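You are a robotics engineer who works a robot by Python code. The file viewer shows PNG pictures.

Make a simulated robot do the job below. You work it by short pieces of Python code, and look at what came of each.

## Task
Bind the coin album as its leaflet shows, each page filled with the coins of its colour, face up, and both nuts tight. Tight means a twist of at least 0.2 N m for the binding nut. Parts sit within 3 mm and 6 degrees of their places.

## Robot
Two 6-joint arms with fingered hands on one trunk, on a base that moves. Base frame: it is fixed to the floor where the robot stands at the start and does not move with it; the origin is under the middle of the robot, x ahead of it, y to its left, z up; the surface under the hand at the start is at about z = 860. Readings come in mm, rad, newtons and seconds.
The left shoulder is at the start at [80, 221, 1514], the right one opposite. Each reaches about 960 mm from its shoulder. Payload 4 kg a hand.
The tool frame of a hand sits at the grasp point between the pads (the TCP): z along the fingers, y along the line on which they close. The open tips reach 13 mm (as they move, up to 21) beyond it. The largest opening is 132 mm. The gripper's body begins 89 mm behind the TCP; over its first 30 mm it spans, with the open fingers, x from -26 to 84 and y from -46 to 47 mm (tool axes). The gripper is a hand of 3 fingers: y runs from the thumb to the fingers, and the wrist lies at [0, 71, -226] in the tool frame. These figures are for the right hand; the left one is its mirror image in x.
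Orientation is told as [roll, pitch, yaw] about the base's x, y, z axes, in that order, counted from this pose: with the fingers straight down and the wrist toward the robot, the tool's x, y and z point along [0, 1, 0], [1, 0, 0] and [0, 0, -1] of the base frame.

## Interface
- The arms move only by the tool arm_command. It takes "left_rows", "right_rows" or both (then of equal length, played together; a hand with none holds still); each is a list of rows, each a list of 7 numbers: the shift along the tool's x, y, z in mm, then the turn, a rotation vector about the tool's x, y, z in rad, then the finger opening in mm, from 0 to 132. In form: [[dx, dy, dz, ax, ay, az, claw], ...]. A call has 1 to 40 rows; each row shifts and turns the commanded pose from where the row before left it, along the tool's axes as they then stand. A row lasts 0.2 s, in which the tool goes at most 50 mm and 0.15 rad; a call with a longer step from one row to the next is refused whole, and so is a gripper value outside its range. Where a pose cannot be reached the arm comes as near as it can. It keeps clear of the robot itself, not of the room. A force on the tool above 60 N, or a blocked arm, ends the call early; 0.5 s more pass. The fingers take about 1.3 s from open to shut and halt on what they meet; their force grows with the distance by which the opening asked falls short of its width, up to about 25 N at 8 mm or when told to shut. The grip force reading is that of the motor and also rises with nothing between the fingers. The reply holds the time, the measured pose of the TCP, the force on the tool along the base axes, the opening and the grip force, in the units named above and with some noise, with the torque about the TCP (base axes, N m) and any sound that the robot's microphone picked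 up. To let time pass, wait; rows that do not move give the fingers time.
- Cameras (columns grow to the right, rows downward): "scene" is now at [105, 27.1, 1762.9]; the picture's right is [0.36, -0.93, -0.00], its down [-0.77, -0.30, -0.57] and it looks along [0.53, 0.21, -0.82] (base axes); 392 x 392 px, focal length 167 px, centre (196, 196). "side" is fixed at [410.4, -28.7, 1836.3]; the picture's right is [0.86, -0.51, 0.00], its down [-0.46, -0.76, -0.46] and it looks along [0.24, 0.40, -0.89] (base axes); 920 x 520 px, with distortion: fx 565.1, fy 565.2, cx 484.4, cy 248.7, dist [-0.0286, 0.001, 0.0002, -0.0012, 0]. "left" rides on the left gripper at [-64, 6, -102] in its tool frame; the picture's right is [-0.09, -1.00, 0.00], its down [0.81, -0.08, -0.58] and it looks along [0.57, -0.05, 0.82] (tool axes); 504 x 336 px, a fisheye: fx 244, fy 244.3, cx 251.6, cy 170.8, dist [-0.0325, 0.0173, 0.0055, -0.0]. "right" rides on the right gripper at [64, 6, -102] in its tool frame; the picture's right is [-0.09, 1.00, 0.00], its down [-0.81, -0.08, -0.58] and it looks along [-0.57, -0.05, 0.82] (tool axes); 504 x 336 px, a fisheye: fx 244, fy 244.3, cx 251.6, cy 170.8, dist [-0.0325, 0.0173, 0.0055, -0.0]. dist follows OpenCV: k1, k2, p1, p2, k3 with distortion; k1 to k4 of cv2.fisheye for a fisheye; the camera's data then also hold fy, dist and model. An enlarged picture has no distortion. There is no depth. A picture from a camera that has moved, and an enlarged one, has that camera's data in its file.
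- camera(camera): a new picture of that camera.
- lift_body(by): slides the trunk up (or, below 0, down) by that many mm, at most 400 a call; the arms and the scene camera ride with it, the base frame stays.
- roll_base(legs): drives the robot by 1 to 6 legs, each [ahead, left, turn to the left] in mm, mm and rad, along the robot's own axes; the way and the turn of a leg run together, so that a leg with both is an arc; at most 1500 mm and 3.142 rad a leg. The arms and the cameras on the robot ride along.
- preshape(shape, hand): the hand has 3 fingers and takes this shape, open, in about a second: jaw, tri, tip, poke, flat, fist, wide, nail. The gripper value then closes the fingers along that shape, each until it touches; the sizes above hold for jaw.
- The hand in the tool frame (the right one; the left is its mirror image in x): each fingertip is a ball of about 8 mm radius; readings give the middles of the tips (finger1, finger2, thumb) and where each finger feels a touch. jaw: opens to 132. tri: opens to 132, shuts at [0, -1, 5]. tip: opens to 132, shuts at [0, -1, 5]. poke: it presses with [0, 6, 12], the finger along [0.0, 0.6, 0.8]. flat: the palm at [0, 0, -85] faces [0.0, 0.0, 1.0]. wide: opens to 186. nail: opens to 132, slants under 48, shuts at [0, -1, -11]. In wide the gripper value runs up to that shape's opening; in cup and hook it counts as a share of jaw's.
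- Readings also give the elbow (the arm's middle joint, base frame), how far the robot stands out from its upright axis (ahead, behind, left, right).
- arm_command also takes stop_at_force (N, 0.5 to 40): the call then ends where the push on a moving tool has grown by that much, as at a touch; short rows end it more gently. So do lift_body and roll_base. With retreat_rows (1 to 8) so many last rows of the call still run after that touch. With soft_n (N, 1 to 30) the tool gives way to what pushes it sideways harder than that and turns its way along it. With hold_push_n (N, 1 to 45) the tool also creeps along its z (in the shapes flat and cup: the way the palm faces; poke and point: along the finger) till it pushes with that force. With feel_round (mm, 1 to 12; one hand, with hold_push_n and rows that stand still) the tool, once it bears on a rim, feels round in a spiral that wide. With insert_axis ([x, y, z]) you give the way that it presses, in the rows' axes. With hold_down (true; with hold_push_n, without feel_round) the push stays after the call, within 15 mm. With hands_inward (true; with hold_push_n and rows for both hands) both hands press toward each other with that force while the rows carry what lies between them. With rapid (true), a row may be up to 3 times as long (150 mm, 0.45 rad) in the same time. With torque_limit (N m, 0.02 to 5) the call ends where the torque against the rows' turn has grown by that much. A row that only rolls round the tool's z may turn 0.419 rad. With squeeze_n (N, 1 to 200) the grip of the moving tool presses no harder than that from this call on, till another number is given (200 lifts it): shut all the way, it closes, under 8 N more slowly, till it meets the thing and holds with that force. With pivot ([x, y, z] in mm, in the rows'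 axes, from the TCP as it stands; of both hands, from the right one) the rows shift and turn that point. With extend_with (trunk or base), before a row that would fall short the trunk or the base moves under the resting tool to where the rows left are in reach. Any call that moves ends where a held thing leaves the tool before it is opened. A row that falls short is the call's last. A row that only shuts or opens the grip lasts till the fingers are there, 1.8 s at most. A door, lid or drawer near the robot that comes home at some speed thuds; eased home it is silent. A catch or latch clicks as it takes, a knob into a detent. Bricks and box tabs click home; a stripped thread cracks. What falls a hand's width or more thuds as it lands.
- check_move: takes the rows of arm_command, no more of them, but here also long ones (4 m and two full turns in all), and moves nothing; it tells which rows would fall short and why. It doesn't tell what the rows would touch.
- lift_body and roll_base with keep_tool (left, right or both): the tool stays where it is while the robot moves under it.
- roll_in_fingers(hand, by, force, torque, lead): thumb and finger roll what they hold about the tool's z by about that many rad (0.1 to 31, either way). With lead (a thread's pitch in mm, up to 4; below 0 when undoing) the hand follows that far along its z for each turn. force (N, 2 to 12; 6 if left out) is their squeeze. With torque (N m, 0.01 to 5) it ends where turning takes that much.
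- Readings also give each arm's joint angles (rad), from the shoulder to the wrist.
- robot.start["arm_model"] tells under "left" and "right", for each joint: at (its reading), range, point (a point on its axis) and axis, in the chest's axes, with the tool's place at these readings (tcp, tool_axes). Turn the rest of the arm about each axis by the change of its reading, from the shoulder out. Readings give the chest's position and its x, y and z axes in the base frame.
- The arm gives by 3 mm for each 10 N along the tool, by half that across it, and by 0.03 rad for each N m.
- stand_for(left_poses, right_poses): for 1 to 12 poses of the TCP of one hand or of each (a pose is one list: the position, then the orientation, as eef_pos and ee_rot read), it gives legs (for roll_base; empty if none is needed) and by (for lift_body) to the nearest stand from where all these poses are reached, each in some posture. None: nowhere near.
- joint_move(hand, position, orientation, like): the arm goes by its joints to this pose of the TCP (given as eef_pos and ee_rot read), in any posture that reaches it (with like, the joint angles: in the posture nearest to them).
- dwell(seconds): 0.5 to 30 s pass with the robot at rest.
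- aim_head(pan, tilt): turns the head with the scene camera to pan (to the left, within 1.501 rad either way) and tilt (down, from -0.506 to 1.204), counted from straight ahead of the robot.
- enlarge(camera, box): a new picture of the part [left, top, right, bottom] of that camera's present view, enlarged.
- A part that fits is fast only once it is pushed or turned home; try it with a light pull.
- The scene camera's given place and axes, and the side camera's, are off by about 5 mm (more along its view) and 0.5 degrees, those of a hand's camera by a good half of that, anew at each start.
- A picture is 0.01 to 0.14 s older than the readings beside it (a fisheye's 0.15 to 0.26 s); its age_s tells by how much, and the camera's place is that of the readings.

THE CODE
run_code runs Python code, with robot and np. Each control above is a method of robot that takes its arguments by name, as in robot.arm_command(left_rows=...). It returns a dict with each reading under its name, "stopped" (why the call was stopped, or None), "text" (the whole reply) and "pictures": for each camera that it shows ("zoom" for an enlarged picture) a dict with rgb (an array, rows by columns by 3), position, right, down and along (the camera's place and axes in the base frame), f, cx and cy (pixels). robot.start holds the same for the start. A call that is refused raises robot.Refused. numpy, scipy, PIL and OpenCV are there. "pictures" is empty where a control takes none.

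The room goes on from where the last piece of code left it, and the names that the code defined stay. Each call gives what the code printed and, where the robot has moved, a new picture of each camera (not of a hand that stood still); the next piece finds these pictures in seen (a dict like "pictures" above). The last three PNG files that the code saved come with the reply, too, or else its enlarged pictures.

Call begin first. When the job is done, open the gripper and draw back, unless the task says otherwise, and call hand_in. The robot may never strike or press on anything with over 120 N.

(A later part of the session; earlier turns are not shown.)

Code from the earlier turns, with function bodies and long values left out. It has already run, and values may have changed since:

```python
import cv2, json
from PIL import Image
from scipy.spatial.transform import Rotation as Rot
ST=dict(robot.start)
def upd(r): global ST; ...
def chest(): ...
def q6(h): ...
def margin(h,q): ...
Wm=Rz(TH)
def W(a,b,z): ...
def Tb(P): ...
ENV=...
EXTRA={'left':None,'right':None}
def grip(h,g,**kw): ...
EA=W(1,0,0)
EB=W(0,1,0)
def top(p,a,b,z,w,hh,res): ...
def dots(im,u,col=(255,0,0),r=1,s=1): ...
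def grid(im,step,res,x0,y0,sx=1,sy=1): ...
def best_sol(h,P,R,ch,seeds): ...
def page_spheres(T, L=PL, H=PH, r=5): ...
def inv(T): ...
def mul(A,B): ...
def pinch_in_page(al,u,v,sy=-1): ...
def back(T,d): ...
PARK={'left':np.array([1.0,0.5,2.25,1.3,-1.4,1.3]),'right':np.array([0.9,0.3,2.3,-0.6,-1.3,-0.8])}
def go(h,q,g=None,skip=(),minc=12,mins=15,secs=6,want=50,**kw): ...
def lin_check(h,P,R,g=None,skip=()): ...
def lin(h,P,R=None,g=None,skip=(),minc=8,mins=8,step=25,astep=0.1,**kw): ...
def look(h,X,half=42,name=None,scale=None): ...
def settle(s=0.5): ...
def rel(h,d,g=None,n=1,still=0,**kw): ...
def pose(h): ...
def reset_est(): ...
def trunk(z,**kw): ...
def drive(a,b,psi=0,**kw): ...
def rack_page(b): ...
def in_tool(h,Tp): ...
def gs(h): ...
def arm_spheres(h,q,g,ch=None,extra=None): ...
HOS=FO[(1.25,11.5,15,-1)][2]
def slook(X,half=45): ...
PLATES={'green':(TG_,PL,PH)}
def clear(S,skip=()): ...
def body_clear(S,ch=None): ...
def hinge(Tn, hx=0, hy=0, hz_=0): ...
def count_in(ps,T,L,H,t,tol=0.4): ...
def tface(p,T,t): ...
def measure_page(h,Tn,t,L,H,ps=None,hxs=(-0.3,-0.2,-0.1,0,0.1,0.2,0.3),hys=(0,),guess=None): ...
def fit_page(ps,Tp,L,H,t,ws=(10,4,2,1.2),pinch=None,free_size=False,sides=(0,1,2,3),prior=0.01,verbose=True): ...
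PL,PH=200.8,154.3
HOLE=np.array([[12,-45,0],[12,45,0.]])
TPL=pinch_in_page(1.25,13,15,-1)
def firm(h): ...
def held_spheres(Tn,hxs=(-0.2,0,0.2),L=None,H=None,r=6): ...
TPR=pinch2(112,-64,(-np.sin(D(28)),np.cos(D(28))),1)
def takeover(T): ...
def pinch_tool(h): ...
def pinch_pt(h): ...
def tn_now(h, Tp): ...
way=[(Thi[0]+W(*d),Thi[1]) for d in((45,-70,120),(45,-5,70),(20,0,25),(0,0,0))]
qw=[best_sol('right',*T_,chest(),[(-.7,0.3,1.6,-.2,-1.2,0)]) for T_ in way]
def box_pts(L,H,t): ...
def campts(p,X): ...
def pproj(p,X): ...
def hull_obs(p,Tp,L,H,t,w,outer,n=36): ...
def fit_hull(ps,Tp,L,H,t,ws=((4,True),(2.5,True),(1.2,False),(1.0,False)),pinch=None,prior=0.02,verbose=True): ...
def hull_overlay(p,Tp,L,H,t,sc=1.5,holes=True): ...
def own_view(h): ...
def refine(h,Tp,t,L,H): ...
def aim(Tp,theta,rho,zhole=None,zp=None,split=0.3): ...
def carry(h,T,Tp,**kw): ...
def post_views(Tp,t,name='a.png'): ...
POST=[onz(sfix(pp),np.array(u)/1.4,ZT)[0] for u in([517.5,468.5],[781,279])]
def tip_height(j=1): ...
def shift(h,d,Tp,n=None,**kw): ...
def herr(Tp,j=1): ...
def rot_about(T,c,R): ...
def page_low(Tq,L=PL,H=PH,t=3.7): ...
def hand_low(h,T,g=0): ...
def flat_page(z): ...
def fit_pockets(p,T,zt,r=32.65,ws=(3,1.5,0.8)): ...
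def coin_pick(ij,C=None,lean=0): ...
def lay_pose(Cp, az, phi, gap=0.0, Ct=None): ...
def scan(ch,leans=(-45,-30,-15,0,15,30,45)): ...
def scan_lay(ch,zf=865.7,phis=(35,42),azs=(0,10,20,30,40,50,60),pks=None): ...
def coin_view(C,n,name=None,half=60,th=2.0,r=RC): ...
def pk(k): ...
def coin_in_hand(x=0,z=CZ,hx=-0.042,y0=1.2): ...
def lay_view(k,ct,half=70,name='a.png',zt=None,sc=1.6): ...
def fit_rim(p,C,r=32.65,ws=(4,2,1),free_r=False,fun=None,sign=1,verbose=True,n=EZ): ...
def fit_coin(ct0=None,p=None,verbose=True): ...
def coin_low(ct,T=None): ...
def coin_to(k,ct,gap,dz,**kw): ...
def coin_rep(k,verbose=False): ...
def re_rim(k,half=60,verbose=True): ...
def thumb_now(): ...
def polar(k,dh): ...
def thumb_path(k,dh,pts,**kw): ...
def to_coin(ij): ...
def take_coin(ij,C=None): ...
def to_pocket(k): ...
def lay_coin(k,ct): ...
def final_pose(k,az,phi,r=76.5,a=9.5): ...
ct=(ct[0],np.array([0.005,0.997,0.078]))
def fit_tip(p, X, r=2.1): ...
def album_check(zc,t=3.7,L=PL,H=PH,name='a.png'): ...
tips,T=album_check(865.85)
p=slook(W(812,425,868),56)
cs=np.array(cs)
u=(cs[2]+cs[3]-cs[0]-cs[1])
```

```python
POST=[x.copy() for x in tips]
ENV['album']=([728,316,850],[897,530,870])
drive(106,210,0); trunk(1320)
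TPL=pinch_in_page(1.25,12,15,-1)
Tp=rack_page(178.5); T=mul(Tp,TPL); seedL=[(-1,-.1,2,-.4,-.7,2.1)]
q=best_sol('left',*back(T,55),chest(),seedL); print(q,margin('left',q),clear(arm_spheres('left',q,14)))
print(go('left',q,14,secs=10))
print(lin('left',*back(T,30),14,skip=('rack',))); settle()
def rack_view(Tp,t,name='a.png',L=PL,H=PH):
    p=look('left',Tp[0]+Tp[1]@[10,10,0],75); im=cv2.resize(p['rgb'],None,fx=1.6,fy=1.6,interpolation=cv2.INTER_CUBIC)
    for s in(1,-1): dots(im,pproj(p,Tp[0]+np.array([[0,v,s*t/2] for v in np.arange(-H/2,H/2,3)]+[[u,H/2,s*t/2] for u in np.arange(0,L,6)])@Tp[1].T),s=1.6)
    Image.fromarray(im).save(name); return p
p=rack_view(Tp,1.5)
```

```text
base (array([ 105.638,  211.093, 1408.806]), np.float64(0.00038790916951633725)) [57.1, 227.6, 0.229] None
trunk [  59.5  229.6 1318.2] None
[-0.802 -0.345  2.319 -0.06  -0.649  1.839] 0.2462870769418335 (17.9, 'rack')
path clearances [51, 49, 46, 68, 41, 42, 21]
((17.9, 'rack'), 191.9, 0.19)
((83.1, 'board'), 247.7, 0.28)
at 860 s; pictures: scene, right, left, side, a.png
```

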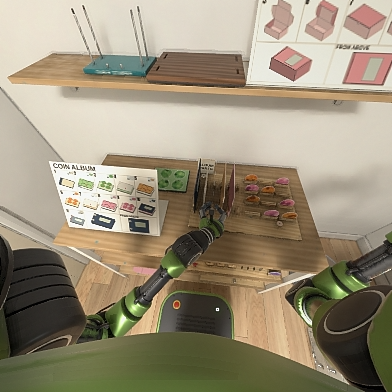

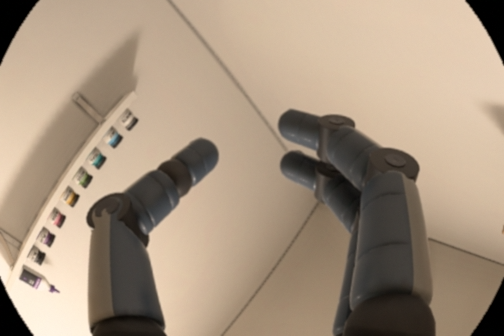

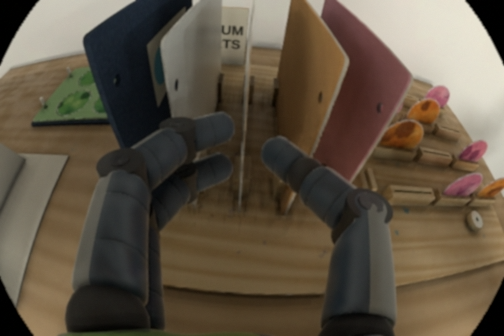

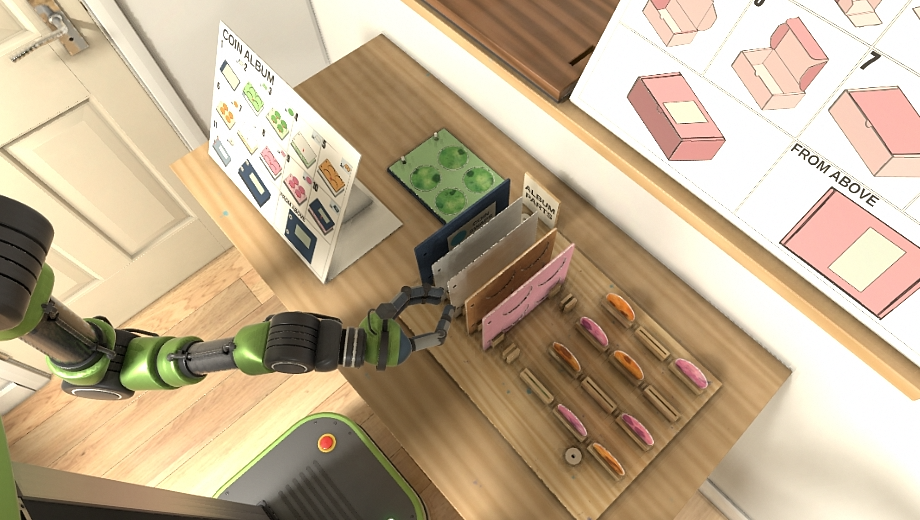

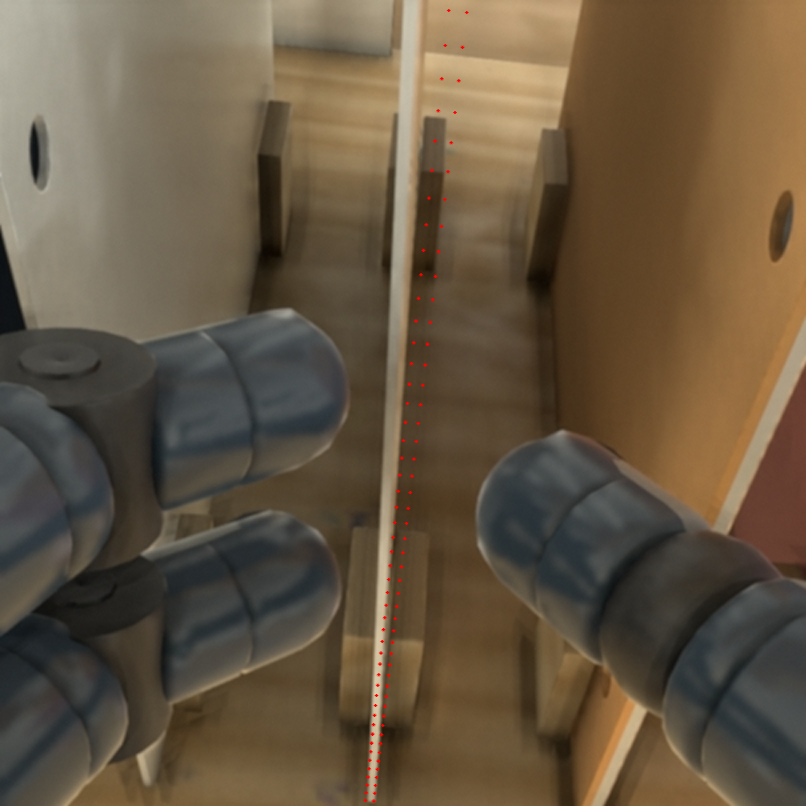

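```python
def lean_page(Tp,ang,H=PH): 
    u=Tp[1][:,0]; R=Rot.from_rotvec(-u*ang).as_matrix(); return rot_about(Tp,Tp[0]-Tp[1][:,1]*H/2,R)
Tp=lean_page(rack_page(178.5),0.026); print(Tb(Tp[0]),Tp[1][:,1]@Wm); T=mul(Tp,TPL)
p=rack_view(Tp,1.5)
print(lin('left',*back(T,22),14,skip=('rack',))); print(lin('left',*T,14,skip=('rack',),step=5,stop_at_force=2)); settle(); p=rack_view(Tp,1.5,'b.png'); gs('left')
```

```text
[606.4   180.504 947.274] [0.001 0.026 1.   ]
((80.2, 'board'), 256.0, 0.31)
STOPPED stopped in row 5 (left hand): the force on the tool changed by as much as was asked; the commanded pose now lies on the row's line, as far along as the tool got
((73.2, 'board'), 264.8, 0.34)
w 14.2 g 0.2 tips [[-12.8, 15.1, 4.9], [12.0, 15.1, 5.2], [0.1, -15.8, 4.7]] touch [[-13.2, 40.2, -9.9], None, None] F [0.7, -1.8, 0.1]
at 863 s; pictures: scene, left, side, a.png, b.png
```

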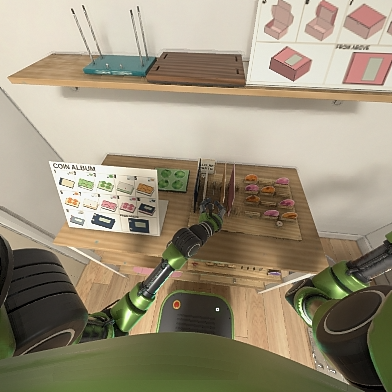

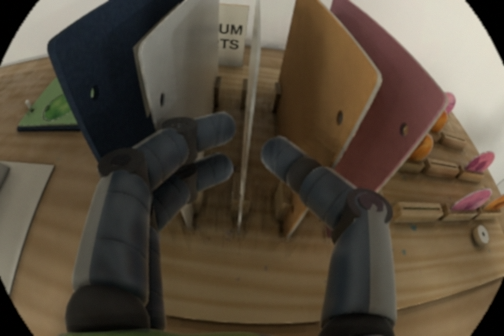

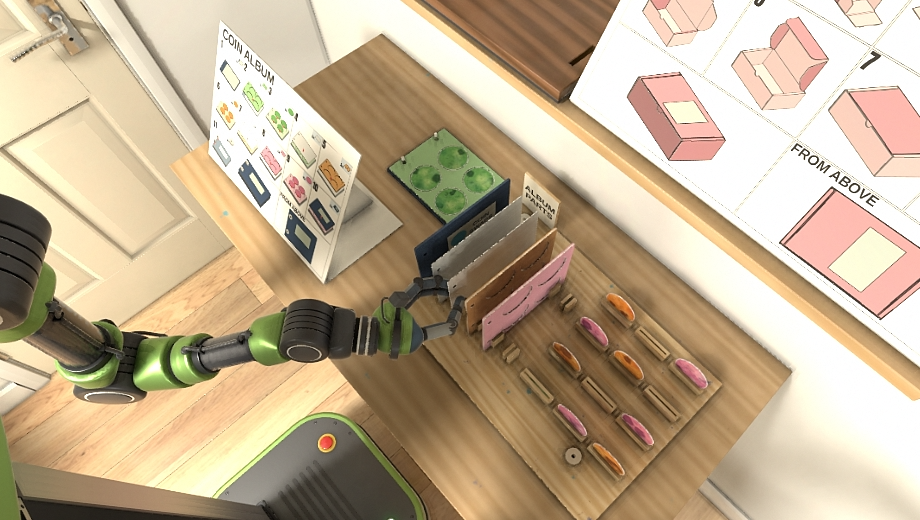

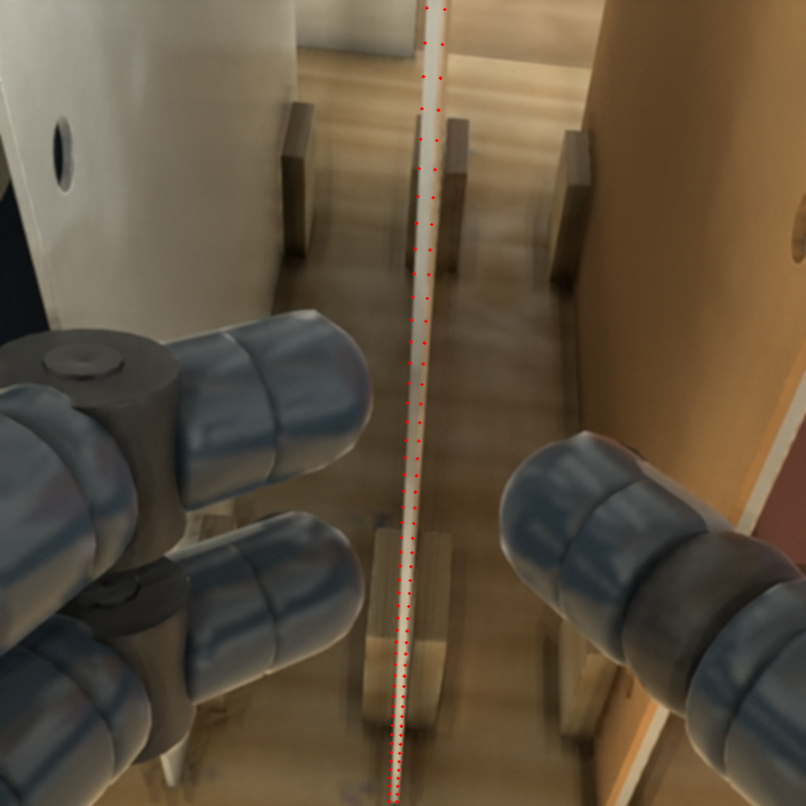

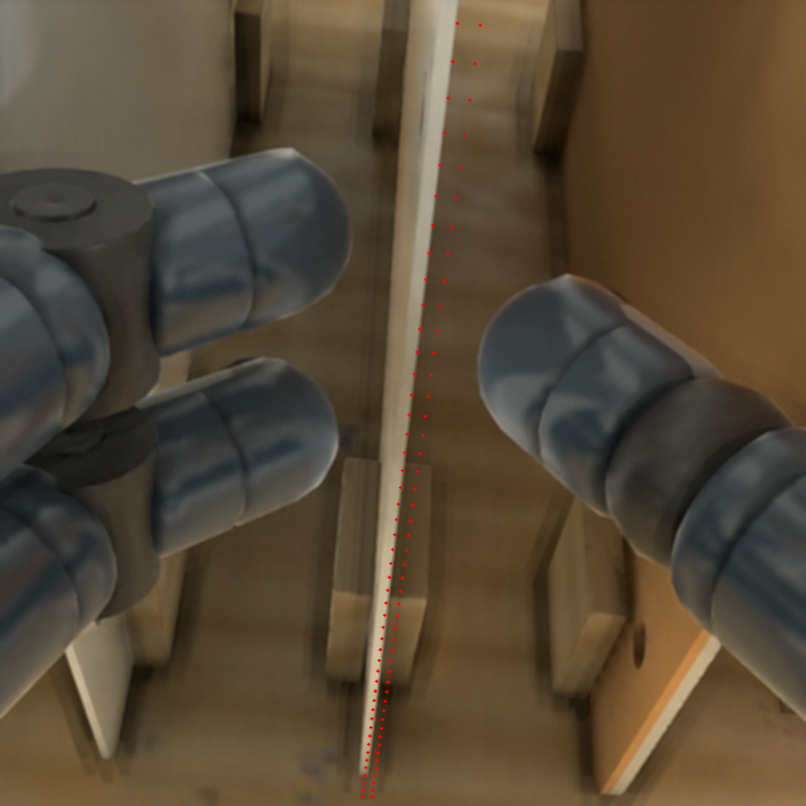

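```python
P,R=pose('left'); print('remaining',R.T@(T[0]-P)); print('pinch in page',(P+R@[0,0,4.3]-Tp[0])@Tp[1])
print([( (P+R@np.array(t)-Tp[0])@Tp[1]).round(1) for t in ST['left_fingertips']])
```

```text
remaining [ 1.724 -0.926  1.265]
pinch in page [11.159 17.096 -0.908]
[array([ 15.8,  29.1, -16. ]), array([  8.3,   5.5, -16. ]), array([11.4, 16.8, 14.9])]
at 863 s; pictures: none, as the robot has not moved
```

```python
grip('left',0); settle(); gs('left'); assert firm('left')
TPLm=inv(in_tool('left',Tp))
up=Tp[1][:,1]
r=rel('left',up*10,n=5,stop_at_force=5); gs('left'); assert not r['stopped']
r=rel('left',up*30,n=6,stop_at_force=5); gs('left'); assert not r['stopped']
print(lin_check('left',pose('left')[0]+[0,0,130],pose('left')[1],0,skip=('rack',)))
Tp1,ps=measure_page('left',TPLm,1.5,PL,PH,hxs=(0,),hys=(-0.1,0,0.1)); Image.fromarray(hull_overlay(ps[0],Tp1,PL,PH,1.5)).save('a.png')
```

```text
w 0.2 g 25.3 tips [[-12.3, 6.4, 5.1], [12.4, 6.1, 5.0], [0.0, -5.9, 3.1]] touch [[-12.0, 1.2, 5.1], [10.5, 1.2, 5.7], [0.2, 0.1, 3.7]] F [3.9, -1.8, 0.7]
w 0.2 g 24.8 tips [[-12.3, 6.4, 5.1], [12.4, 6.1, 5.0], [0.0, -5.9, 3.1]] touch [[-12.5, 0.9, 5.4], [10.5, 1.4, 5.4], [0.2, -0.1, 2.9]] F [2.3, -2.5, -2.7]
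w 0.2 g 25.3 tips [[-12.3, 6.4, 5.1], [12.4, 6.1, 5.0], [0.4, -5.3, 2.4]] touch [[-12.6, 2.2, 3.9], [11.2, 0.5, 3.6], [-0.3, 0.1, 4.1]] F [0.8, 0.8, 0.3]
((118.1, 'table'), 251.4, 0.05)
inliers 37 pinch in page [12.1 22.1 -0. ] turn (tool xyz) [ 0.003 -0.031  0.016]
at 868 s; pictures: scene, left, side, a.png
```

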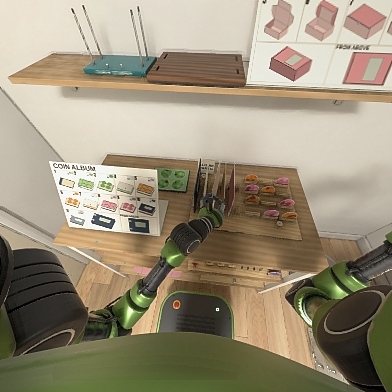

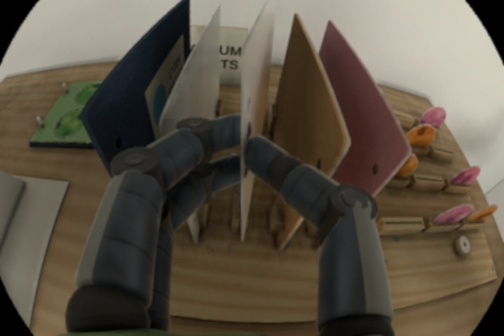

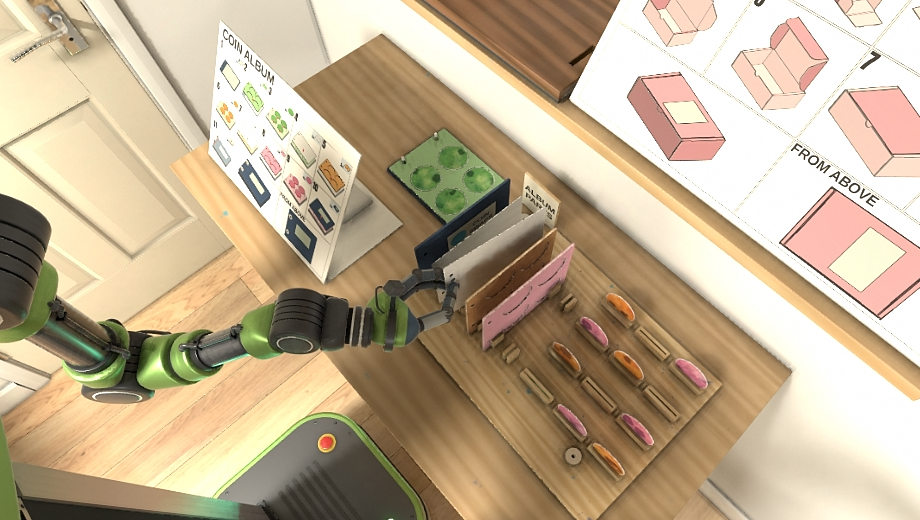

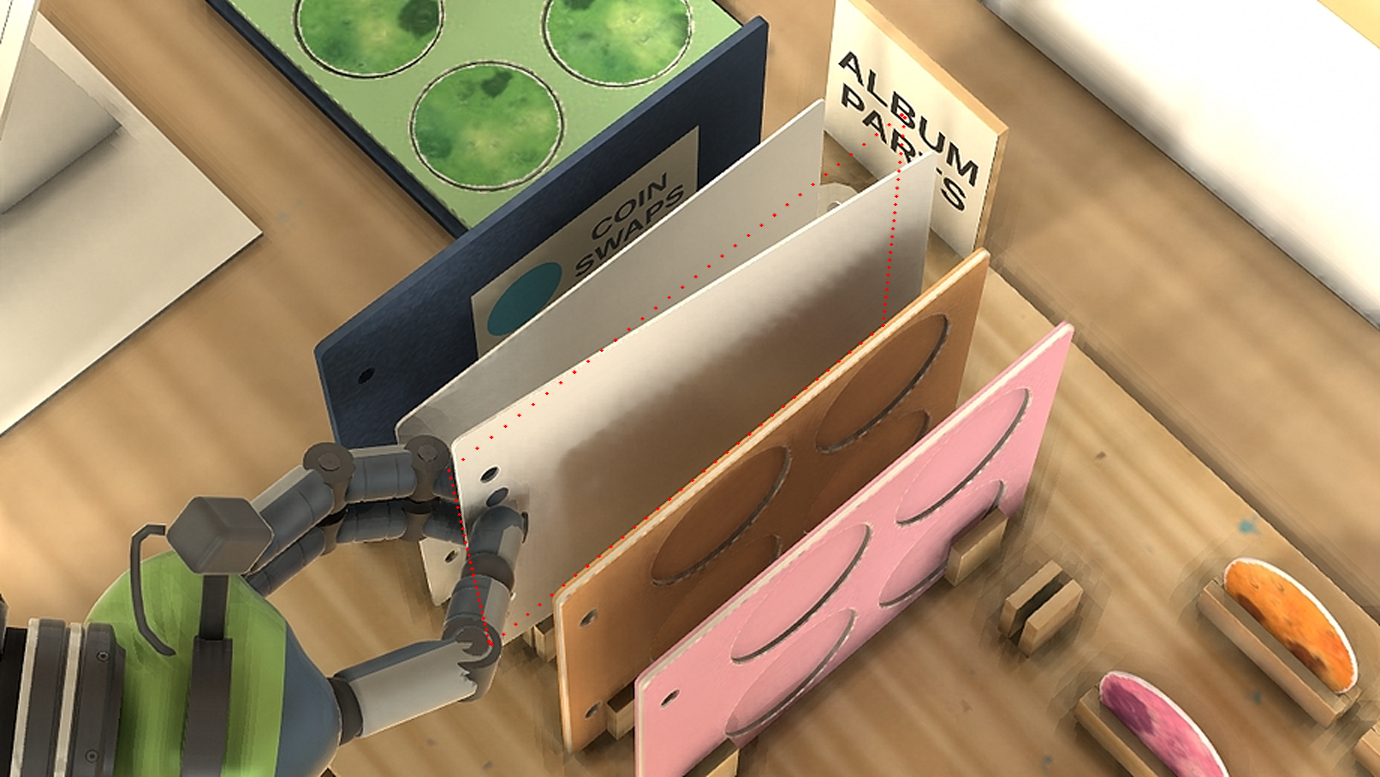

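```python
r=upd(robot.lift_body(by=82.0,stop_at_force=3)); reset_est(); print(r['stopped'],chest()[0]); gs('left')
print(lin('left',pose('left')[0]+[0,0,70],None,0,skip=('rack',),step=10)); settle(); gs('left')
Tp1,ps=measure_page('left',TPLm,1.5,PL,PH,hxs=(-0.2,-0.15,-0.1,-0.05,0,0.05,0.1,0.15,0.2),hys=(-0.05,0,0.05)); Image.fromarray(hull_overlay(ps[0],Tp1,PL,PH,1.5)).save('a.png'); print(page_low(Tp1))
```

```text
None [  58.8  227.6 1401.1]
w 0.2 g 25.6 tips [[-12.3, 6.4, 5.1], [12.4, 6.1, 5.0], [-0.4, -5.9, 2.9]] touch [[-11.7, 1.4, 3.9], [11.4, 0.6, 4.3], [-0.4, -0.9, 3.6]] F [-0.3, 0.8, 0.2]
((166.9, 'leaflet'), 260.4, 0.14)
w 0.2 g 24.9 tips [[-12.3, 6.4, 5.1], [12.4, 6.1, 5.0], [-0.4, -5.9, 2.9]] touch [[-11.7, 0.9, 3.2], [11.3, 0.8, 3.9], [-0.9, 0.5, 4.1]] F [-0.9, 0.3, -0.5]
inliers 95 pinch in page [11.9 13.7 -0. ] turn (tool xyz) [ 0.118  0.1   -0.02 ]
[1065.2 1218.2 1199.4 1046.3]
at 876 s; pictures: scene, right, left, side, a.png
```

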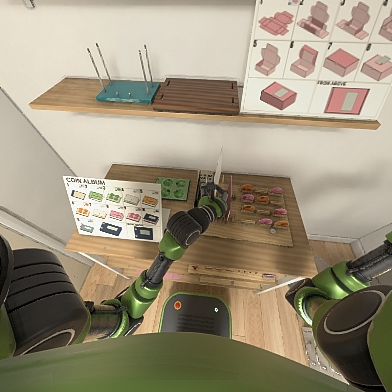

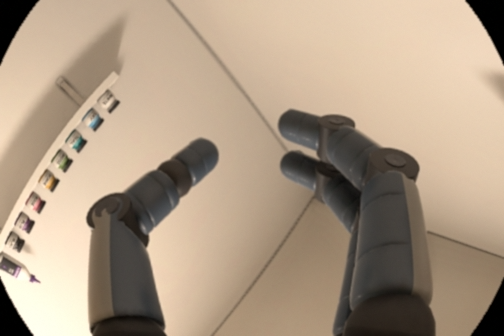

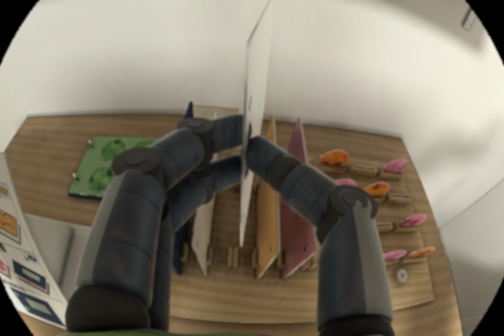

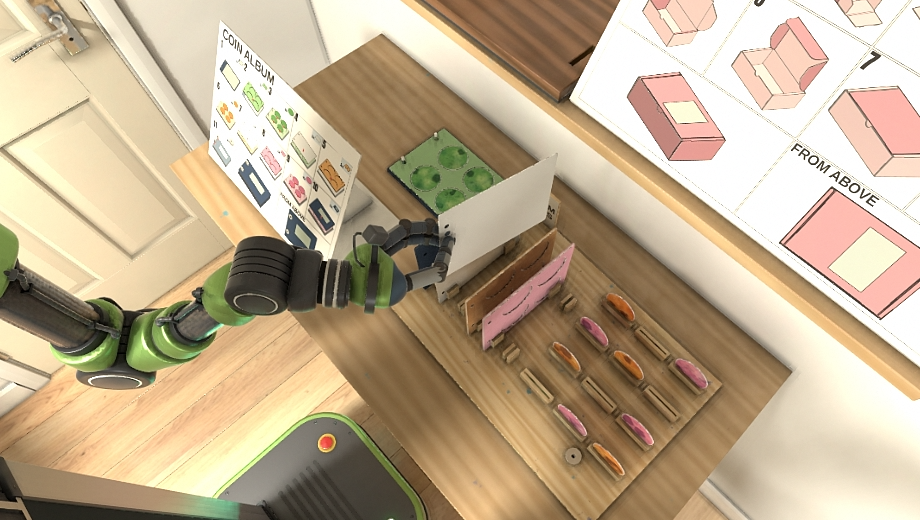

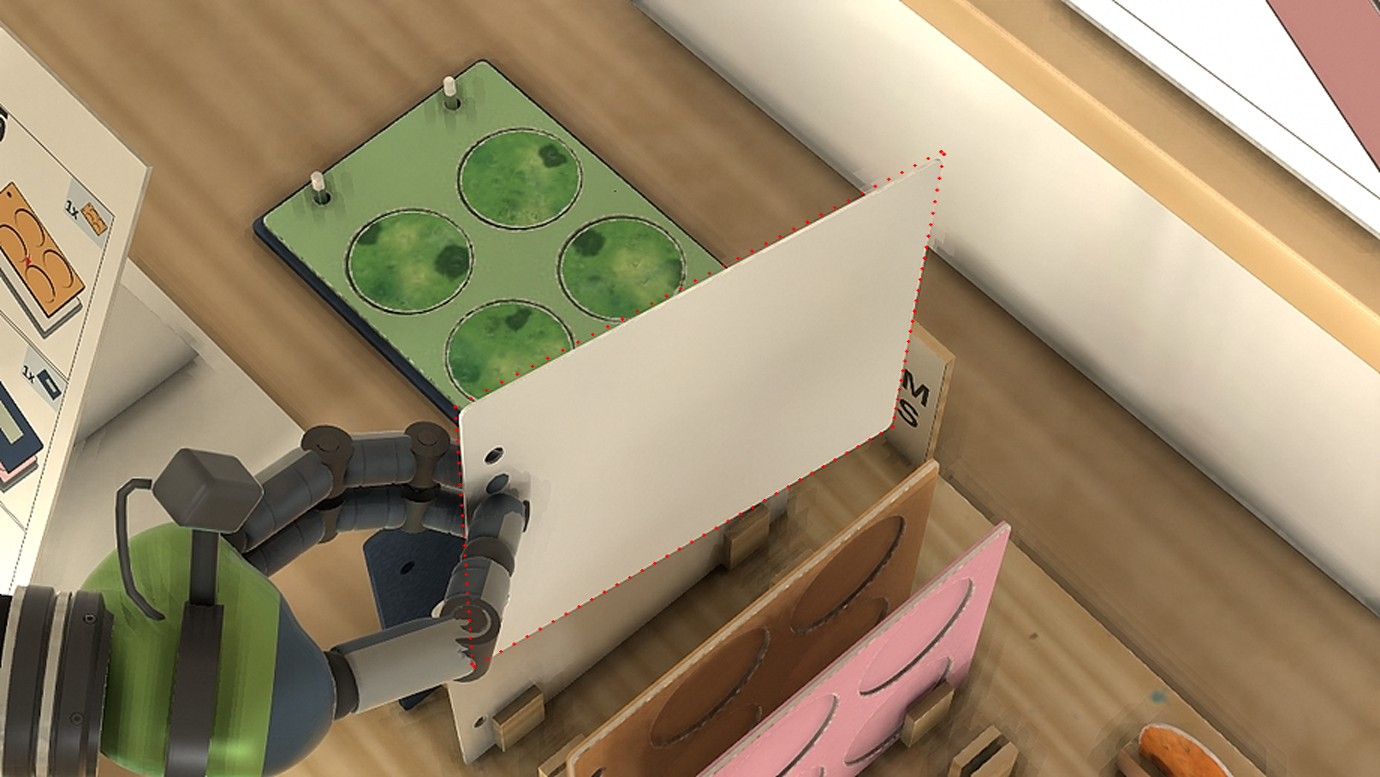

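```python
print(lin('left',pose('left')[0]+[0,0,25],None,0,skip=('rack',),step=10))
TPLm=inv(in_tool('left',Tp1)); Tp1=mul(pose('left'),inv(TPLm))
Tn_l,_=tn_now('left',Tp1)
EXTRA['left']=np.vstack([page_spheres(hinge(TPL,hx,0.1),r=6) for hx in(-0.2,0,0.2)])
print(clear(arm_spheres('left',q6('left'),0,None,EXTRA['left'])))
print(go('left',HOS[0][4],0,secs=10)); settle(); gs('left')
Tp,ps=measure_page('left',TPL,1.5,PL,PH,hys=(0,0.1)); 
T2,L2,H2=fit_page(ps,Tp,PL,PH,tface(ps[0],Tp,1.5),ws=(3,1.5,1),pinch=(pinch_pt('left'),3),free_size=True)
Image.fromarray(hull_overlay(ps[0],T2,L2,H2,1.5)).save('a.png')
```

```text
((174.4, 'leaflet'), 255.8, 0.1)
(32.5, 'rack')
path clearances [34, 44, 51, 69]
((32.5, 'rack'), 216.0, 0.09)
w 0.2 g 25.0 tips [[-11.8, 5.7, 3.9], [12.1, 5.3, 3.5], [-0.4, -5.9, 2.9]] touch [[-11.4, 1.0, 4.5], [11.2, 1.0, 4.0], [0.0, -0.4, 3.2]] F [0.3, -0.3, 0.7]
inliers 115 pinch in page [11.1 16.4 -0. ] turn (tool xyz) [ 0.079  0.11  -0.027]
fit n 115 inl 115 med 0.01 L,H 200.95 155.15
at 882 s; pictures: scene, left, side, a.png
```

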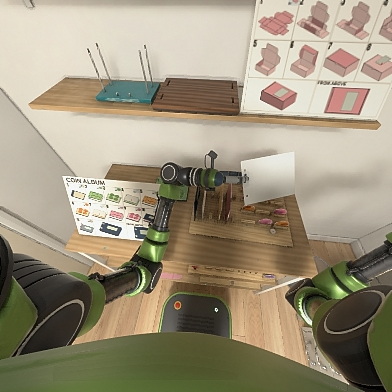

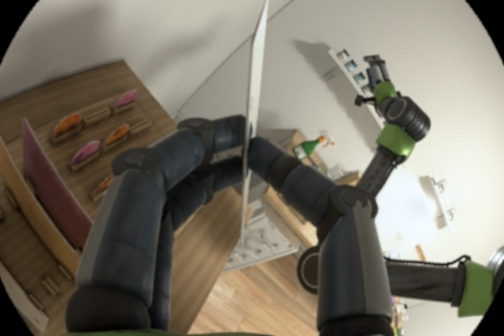

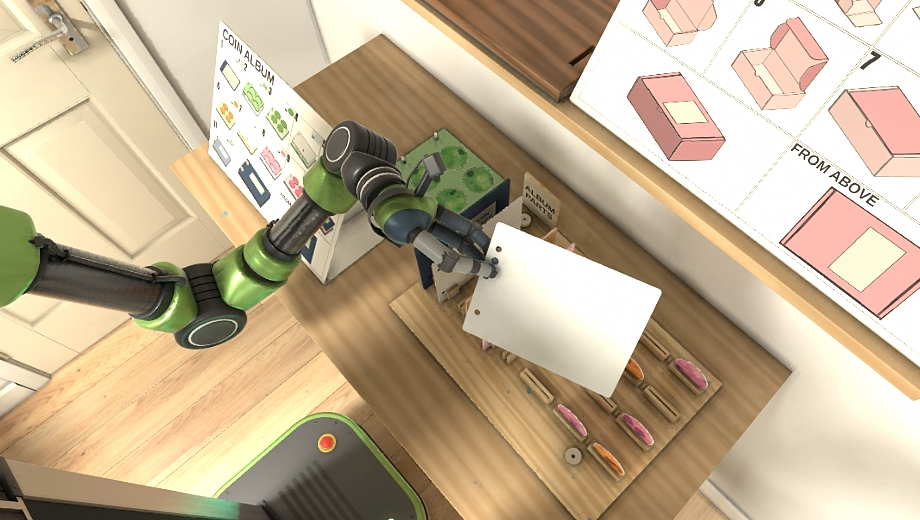

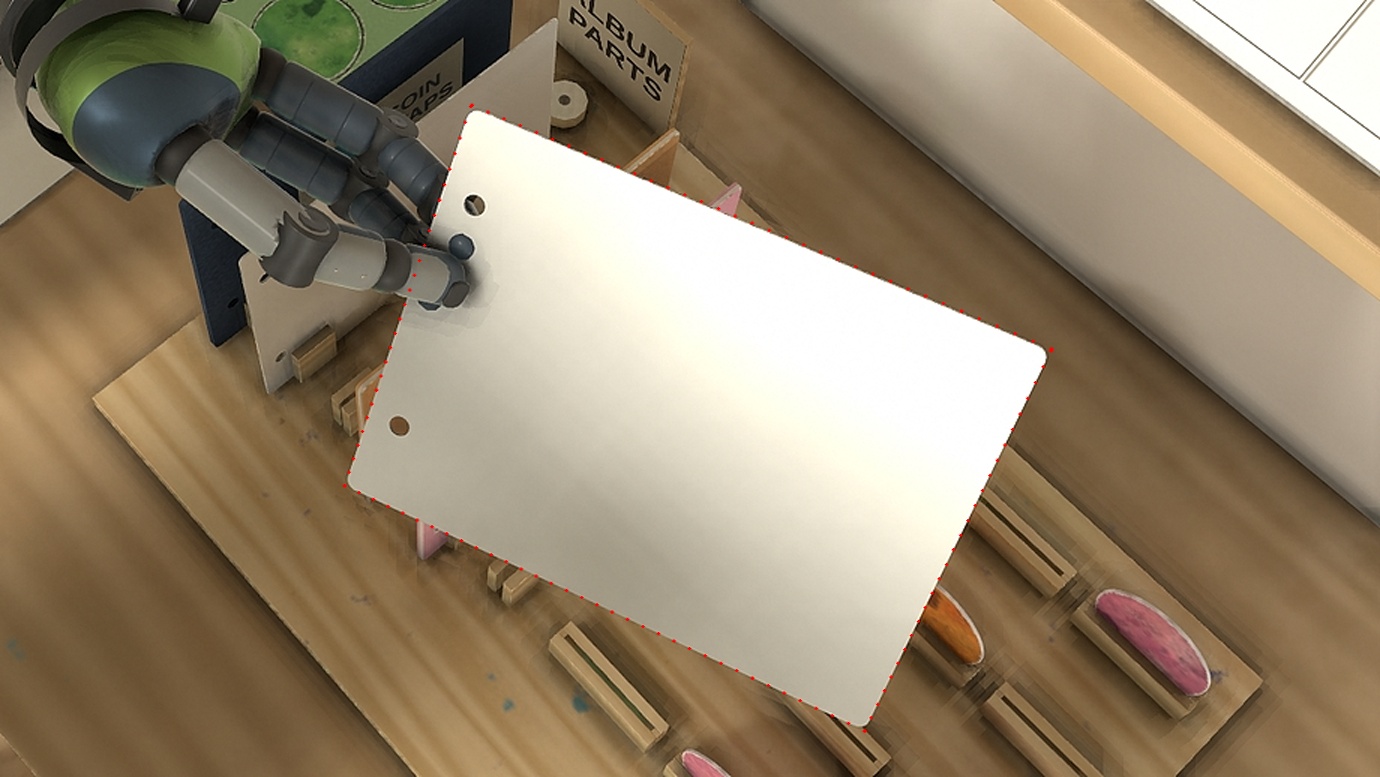

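```python
PL,PH=201.0,155.0; Tp=T2
def to_handover(Tp,L,H,TPR_):
    EXTRA['left']=None; PLATES['held']=(Tp,L,H)
    T=mul(Tp,TPR_); q=best_sol('right',*back(T,55),chest(),[HOS[0][5]]); print(q,margin('right',q))
    print(go('right',q,30,secs=10)); print(lin('right',*back(T,28),30,skip=('held',))); settle()
    p=look('right',Tp[0]+Tp[1]@[TPR_[0][0],-H/2,0],100); Image.fromarray(hull_overlay(p,Tp,L,H,1.5)).save('a.png'); return T
T=to_handover(Tp,PL,PH,TPR)
```

```text
[ 0.724 -0.147  1.811  1.649 -1.436 -1.857] 0.5714670236133721
path clearances [160, 106, 49, 27]
((27.2, 'held'), 156.5, 0.27)
((99.9, 'coins'), 132.4, 0.61)
at 889 s; pictures: scene, right, side, a.png
```

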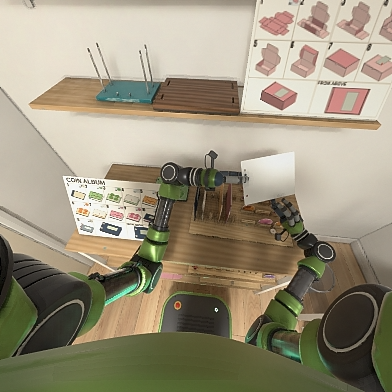

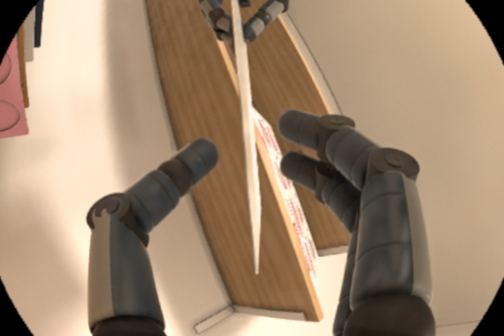

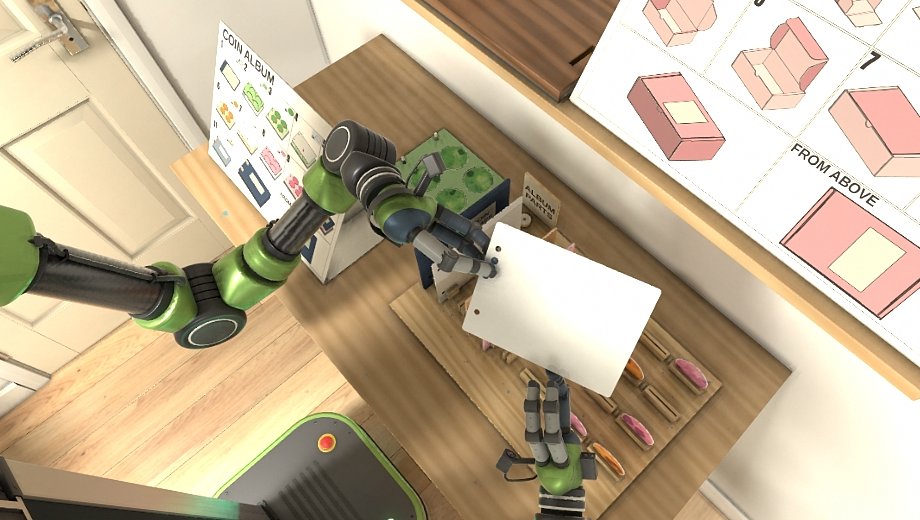

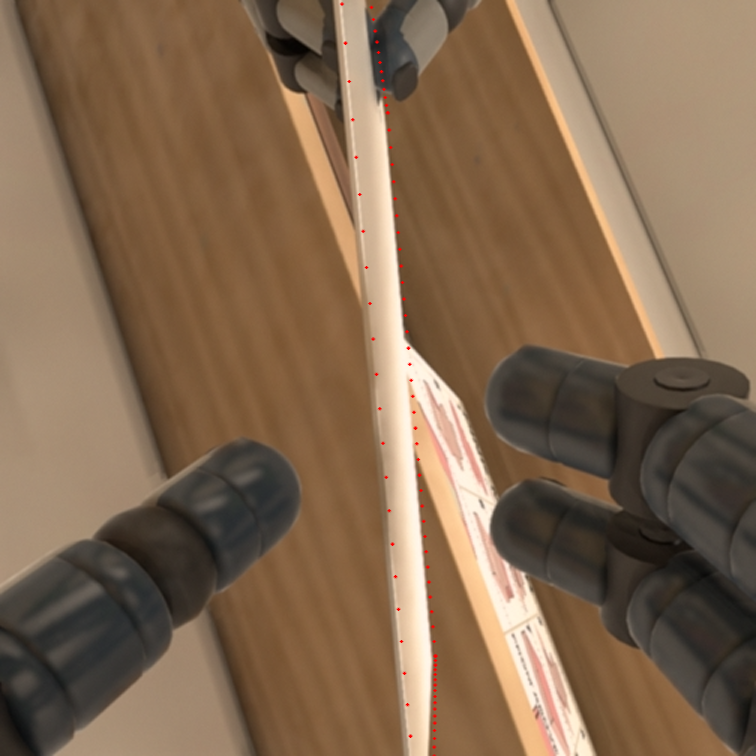

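```python
takeover(T)
def left_away(Tp):
    print(lin('left',*back(pose('left'),55),60,skip=('held',))); print(go('left',PARK['left'],30,secs=6)); PLATES.clear(); settle(); gs('right')
left_away(Tp)
Tp,ps=measure_page('right',TPR,1.0,PL,PH); Image.fromarray(hull_overlay(ps[0],Tp,PL,PH,1.0)).save('a.png')
```

```text
((114.0, 'coins'), 107.1, 0.65)
w 0.9 g 25.2 tips [[11.8, 5.9, 4.4], [-12.1, 5.6, 5.1], [-0.4, -5.7, 2.0]] touch [[10.8, 0.7, 4.1], [-11.0, 1.4, 4.4], [0.1, 0.1, 1.8]] F [0.8, 1.8, 1.1]
w 0.2 g 24.9 tips [[-11.8, 5.7, 3.9], [12.1, 5.3, 3.5], [-0.4, -5.9, 2.9]] touch [[-11.8, 0.8, 3.7], [10.3, 0.7, 3.7], [0.2, 0.2, 4.0]] F [0.7, -1.2, -1.3]
w 59.9 g 0.0 tips [[-12.2, 38.5, 4.6], [12.1, 37.6, 5.4], [0.2, -38.4, 4.4]] touch None F [0.3, -0.2, 1.1]
w 0.9 g 25.0 tips [[11.8, 5.9, 4.4], [-12.1, 5.6, 5.1], [-0.4, -5.7, 2.0]] touch [[10.8, 0.4, 4.1], [-12.6, 0.8, 2.1], [0.1, -0.2, 2.9]] F [0.4, 0.1, -0.8]
((52.2, 'leaflet'), 119.4, 0.5)
path clearances [45, 48, 46]
((37.0, 'held'), 157.7, 0.32)
w 0.9 g 25.2 tips [[11.8, 5.9, 4.4], [-12.1, 5.6, 5.1], [-0.4, -5.7, 2.0]] touch [[10.8, 1.1, 3.6], [-11.7, 1.1, 2.7], [-0.4, 0.5, 3.2]] F [0.0, -0.2, -0.7]
inliers 115 pinch in page [112.3 -64.5   0. ] turn (tool xyz) [ 0.138  0.    -0.01 ]
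at 907 s; pictures: scene, right, left, side, a.png
```

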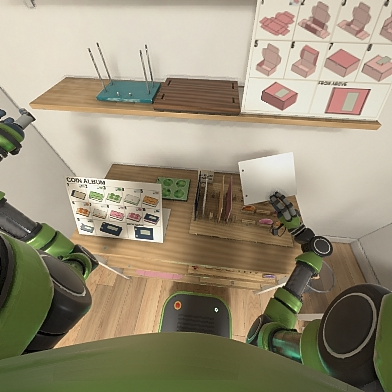

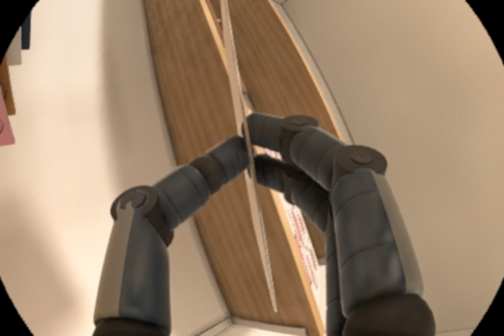

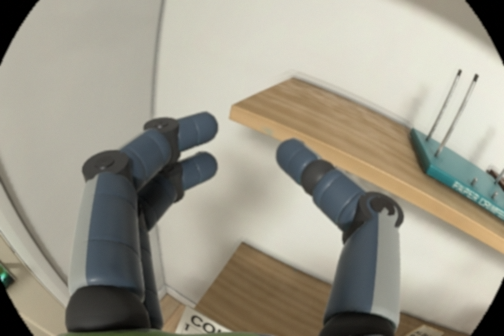

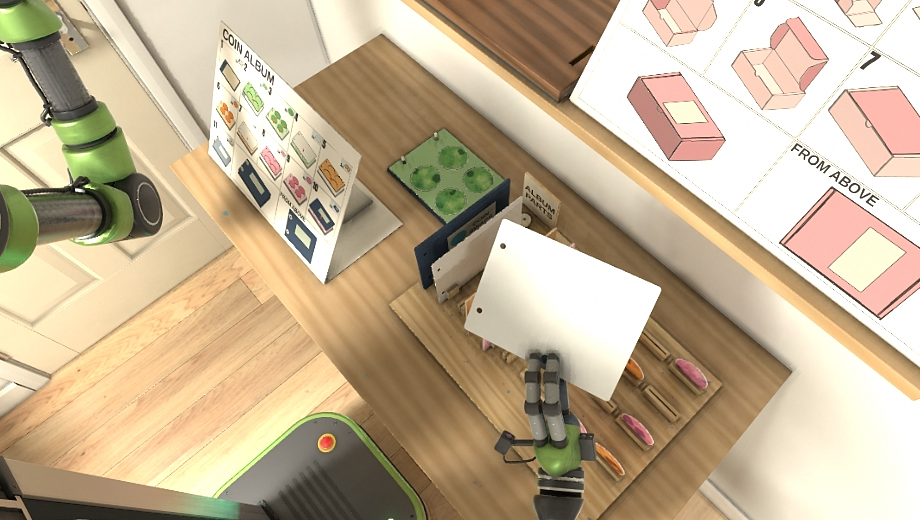

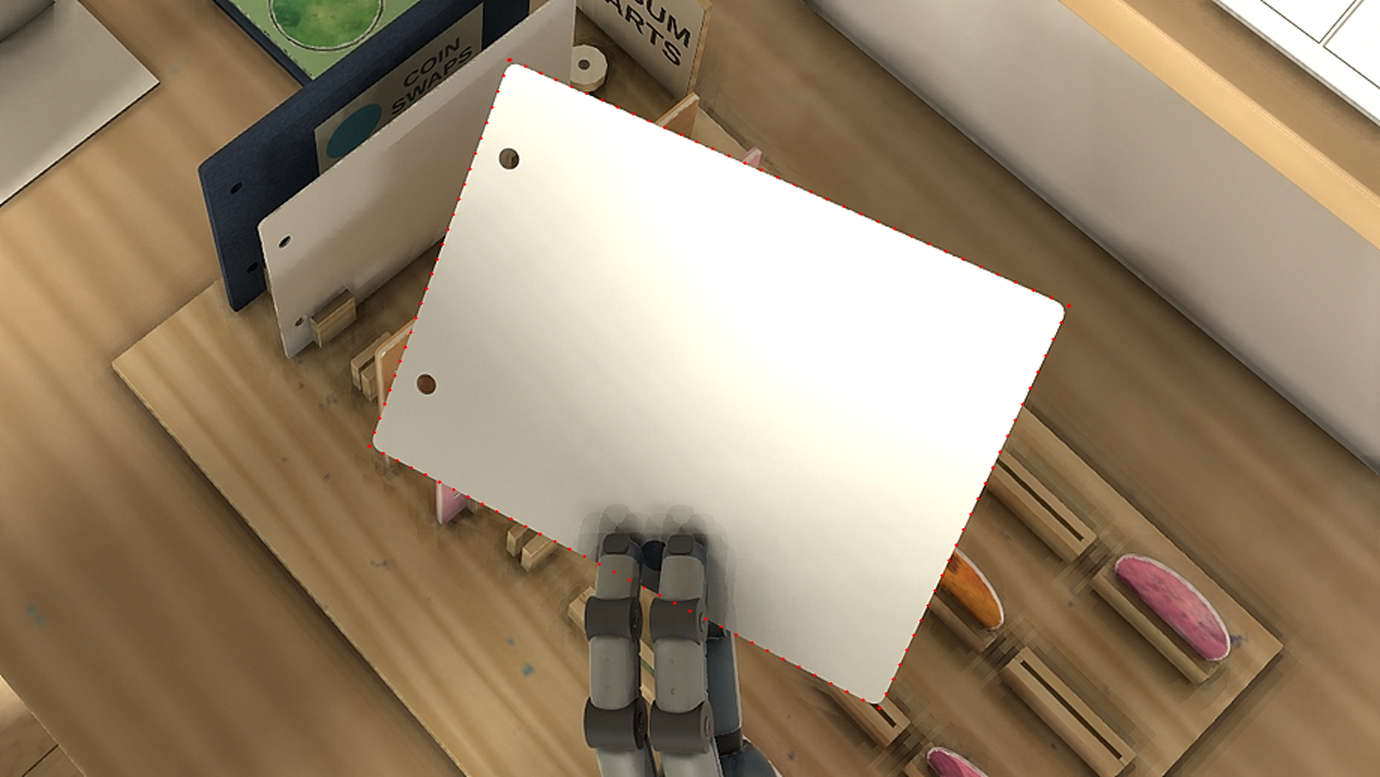

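```python
def to_album(Tp,t,L,H,hxs=(0.05,0.14,0.25)):
    Tn,dr=tn_now('right',Tp); Tt=in_tool('right',Tp)
    EXTRA['right']=held_spheres(Tn,hxs,L,H)
    print(go('right',qw[0],0,secs=12)); 
    for w_ in way[1:]: print(lin('right',*w_,0,step=20))
    settle(); gs('right')
    Tp,ps=measure_page('right',Tn,t,L,H,hxs=(0.05,0.1,0.15,0.2,0.25,0.3)); Tp,ps=refine('right',Tp,t,L,H)
    Image.fromarray(hull_overlay(ps[0],Tp,L,H,t)).save('a.png'); Image.fromarray(hull_overlay(ps[1],Tp,L,H,t)).save('b.png'); return Tp
Tp=to_album(Tp,1.0,PL,PH)
```

```text
path clearances [62, 58, 50, 48, 40]
((36.9, 'leaflet'), 343.4, 0.62)
((27.5, 'leaflet'), 297.5, 0.78)
((33.8, 'leaflet'), 272.6, 0.94)
((31.3, 'leaflet'), 259.5, 1.03)
w 0.5 g 25.3 tips [[12.1, 5.6, 3.3], [-12.1, 5.6, 5.1], [0.3, -6.3, 2.9]] touch [[10.8, 0.7, 2.3], [-12.2, 0.7, 3.0], [-0.3, -0.7, 3.1]] F [-0.3, -0.3, -0.7]
inliers 107 pinch in page [112.9 -63.6  -0.1] turn (tool xyz) [ 0.167  0.018 -0.021]
hull inliers [(136, 138), (114, 122)]
pinch in page [114.3 -64.6   0.6] turn [ 0.17  -0.002 -0.022] holes [[766.4, 513.4, 980.5], [855.8, 515.0, 970.5]]
at 916 s; pictures: scene, right, side, a.png, b.png
```

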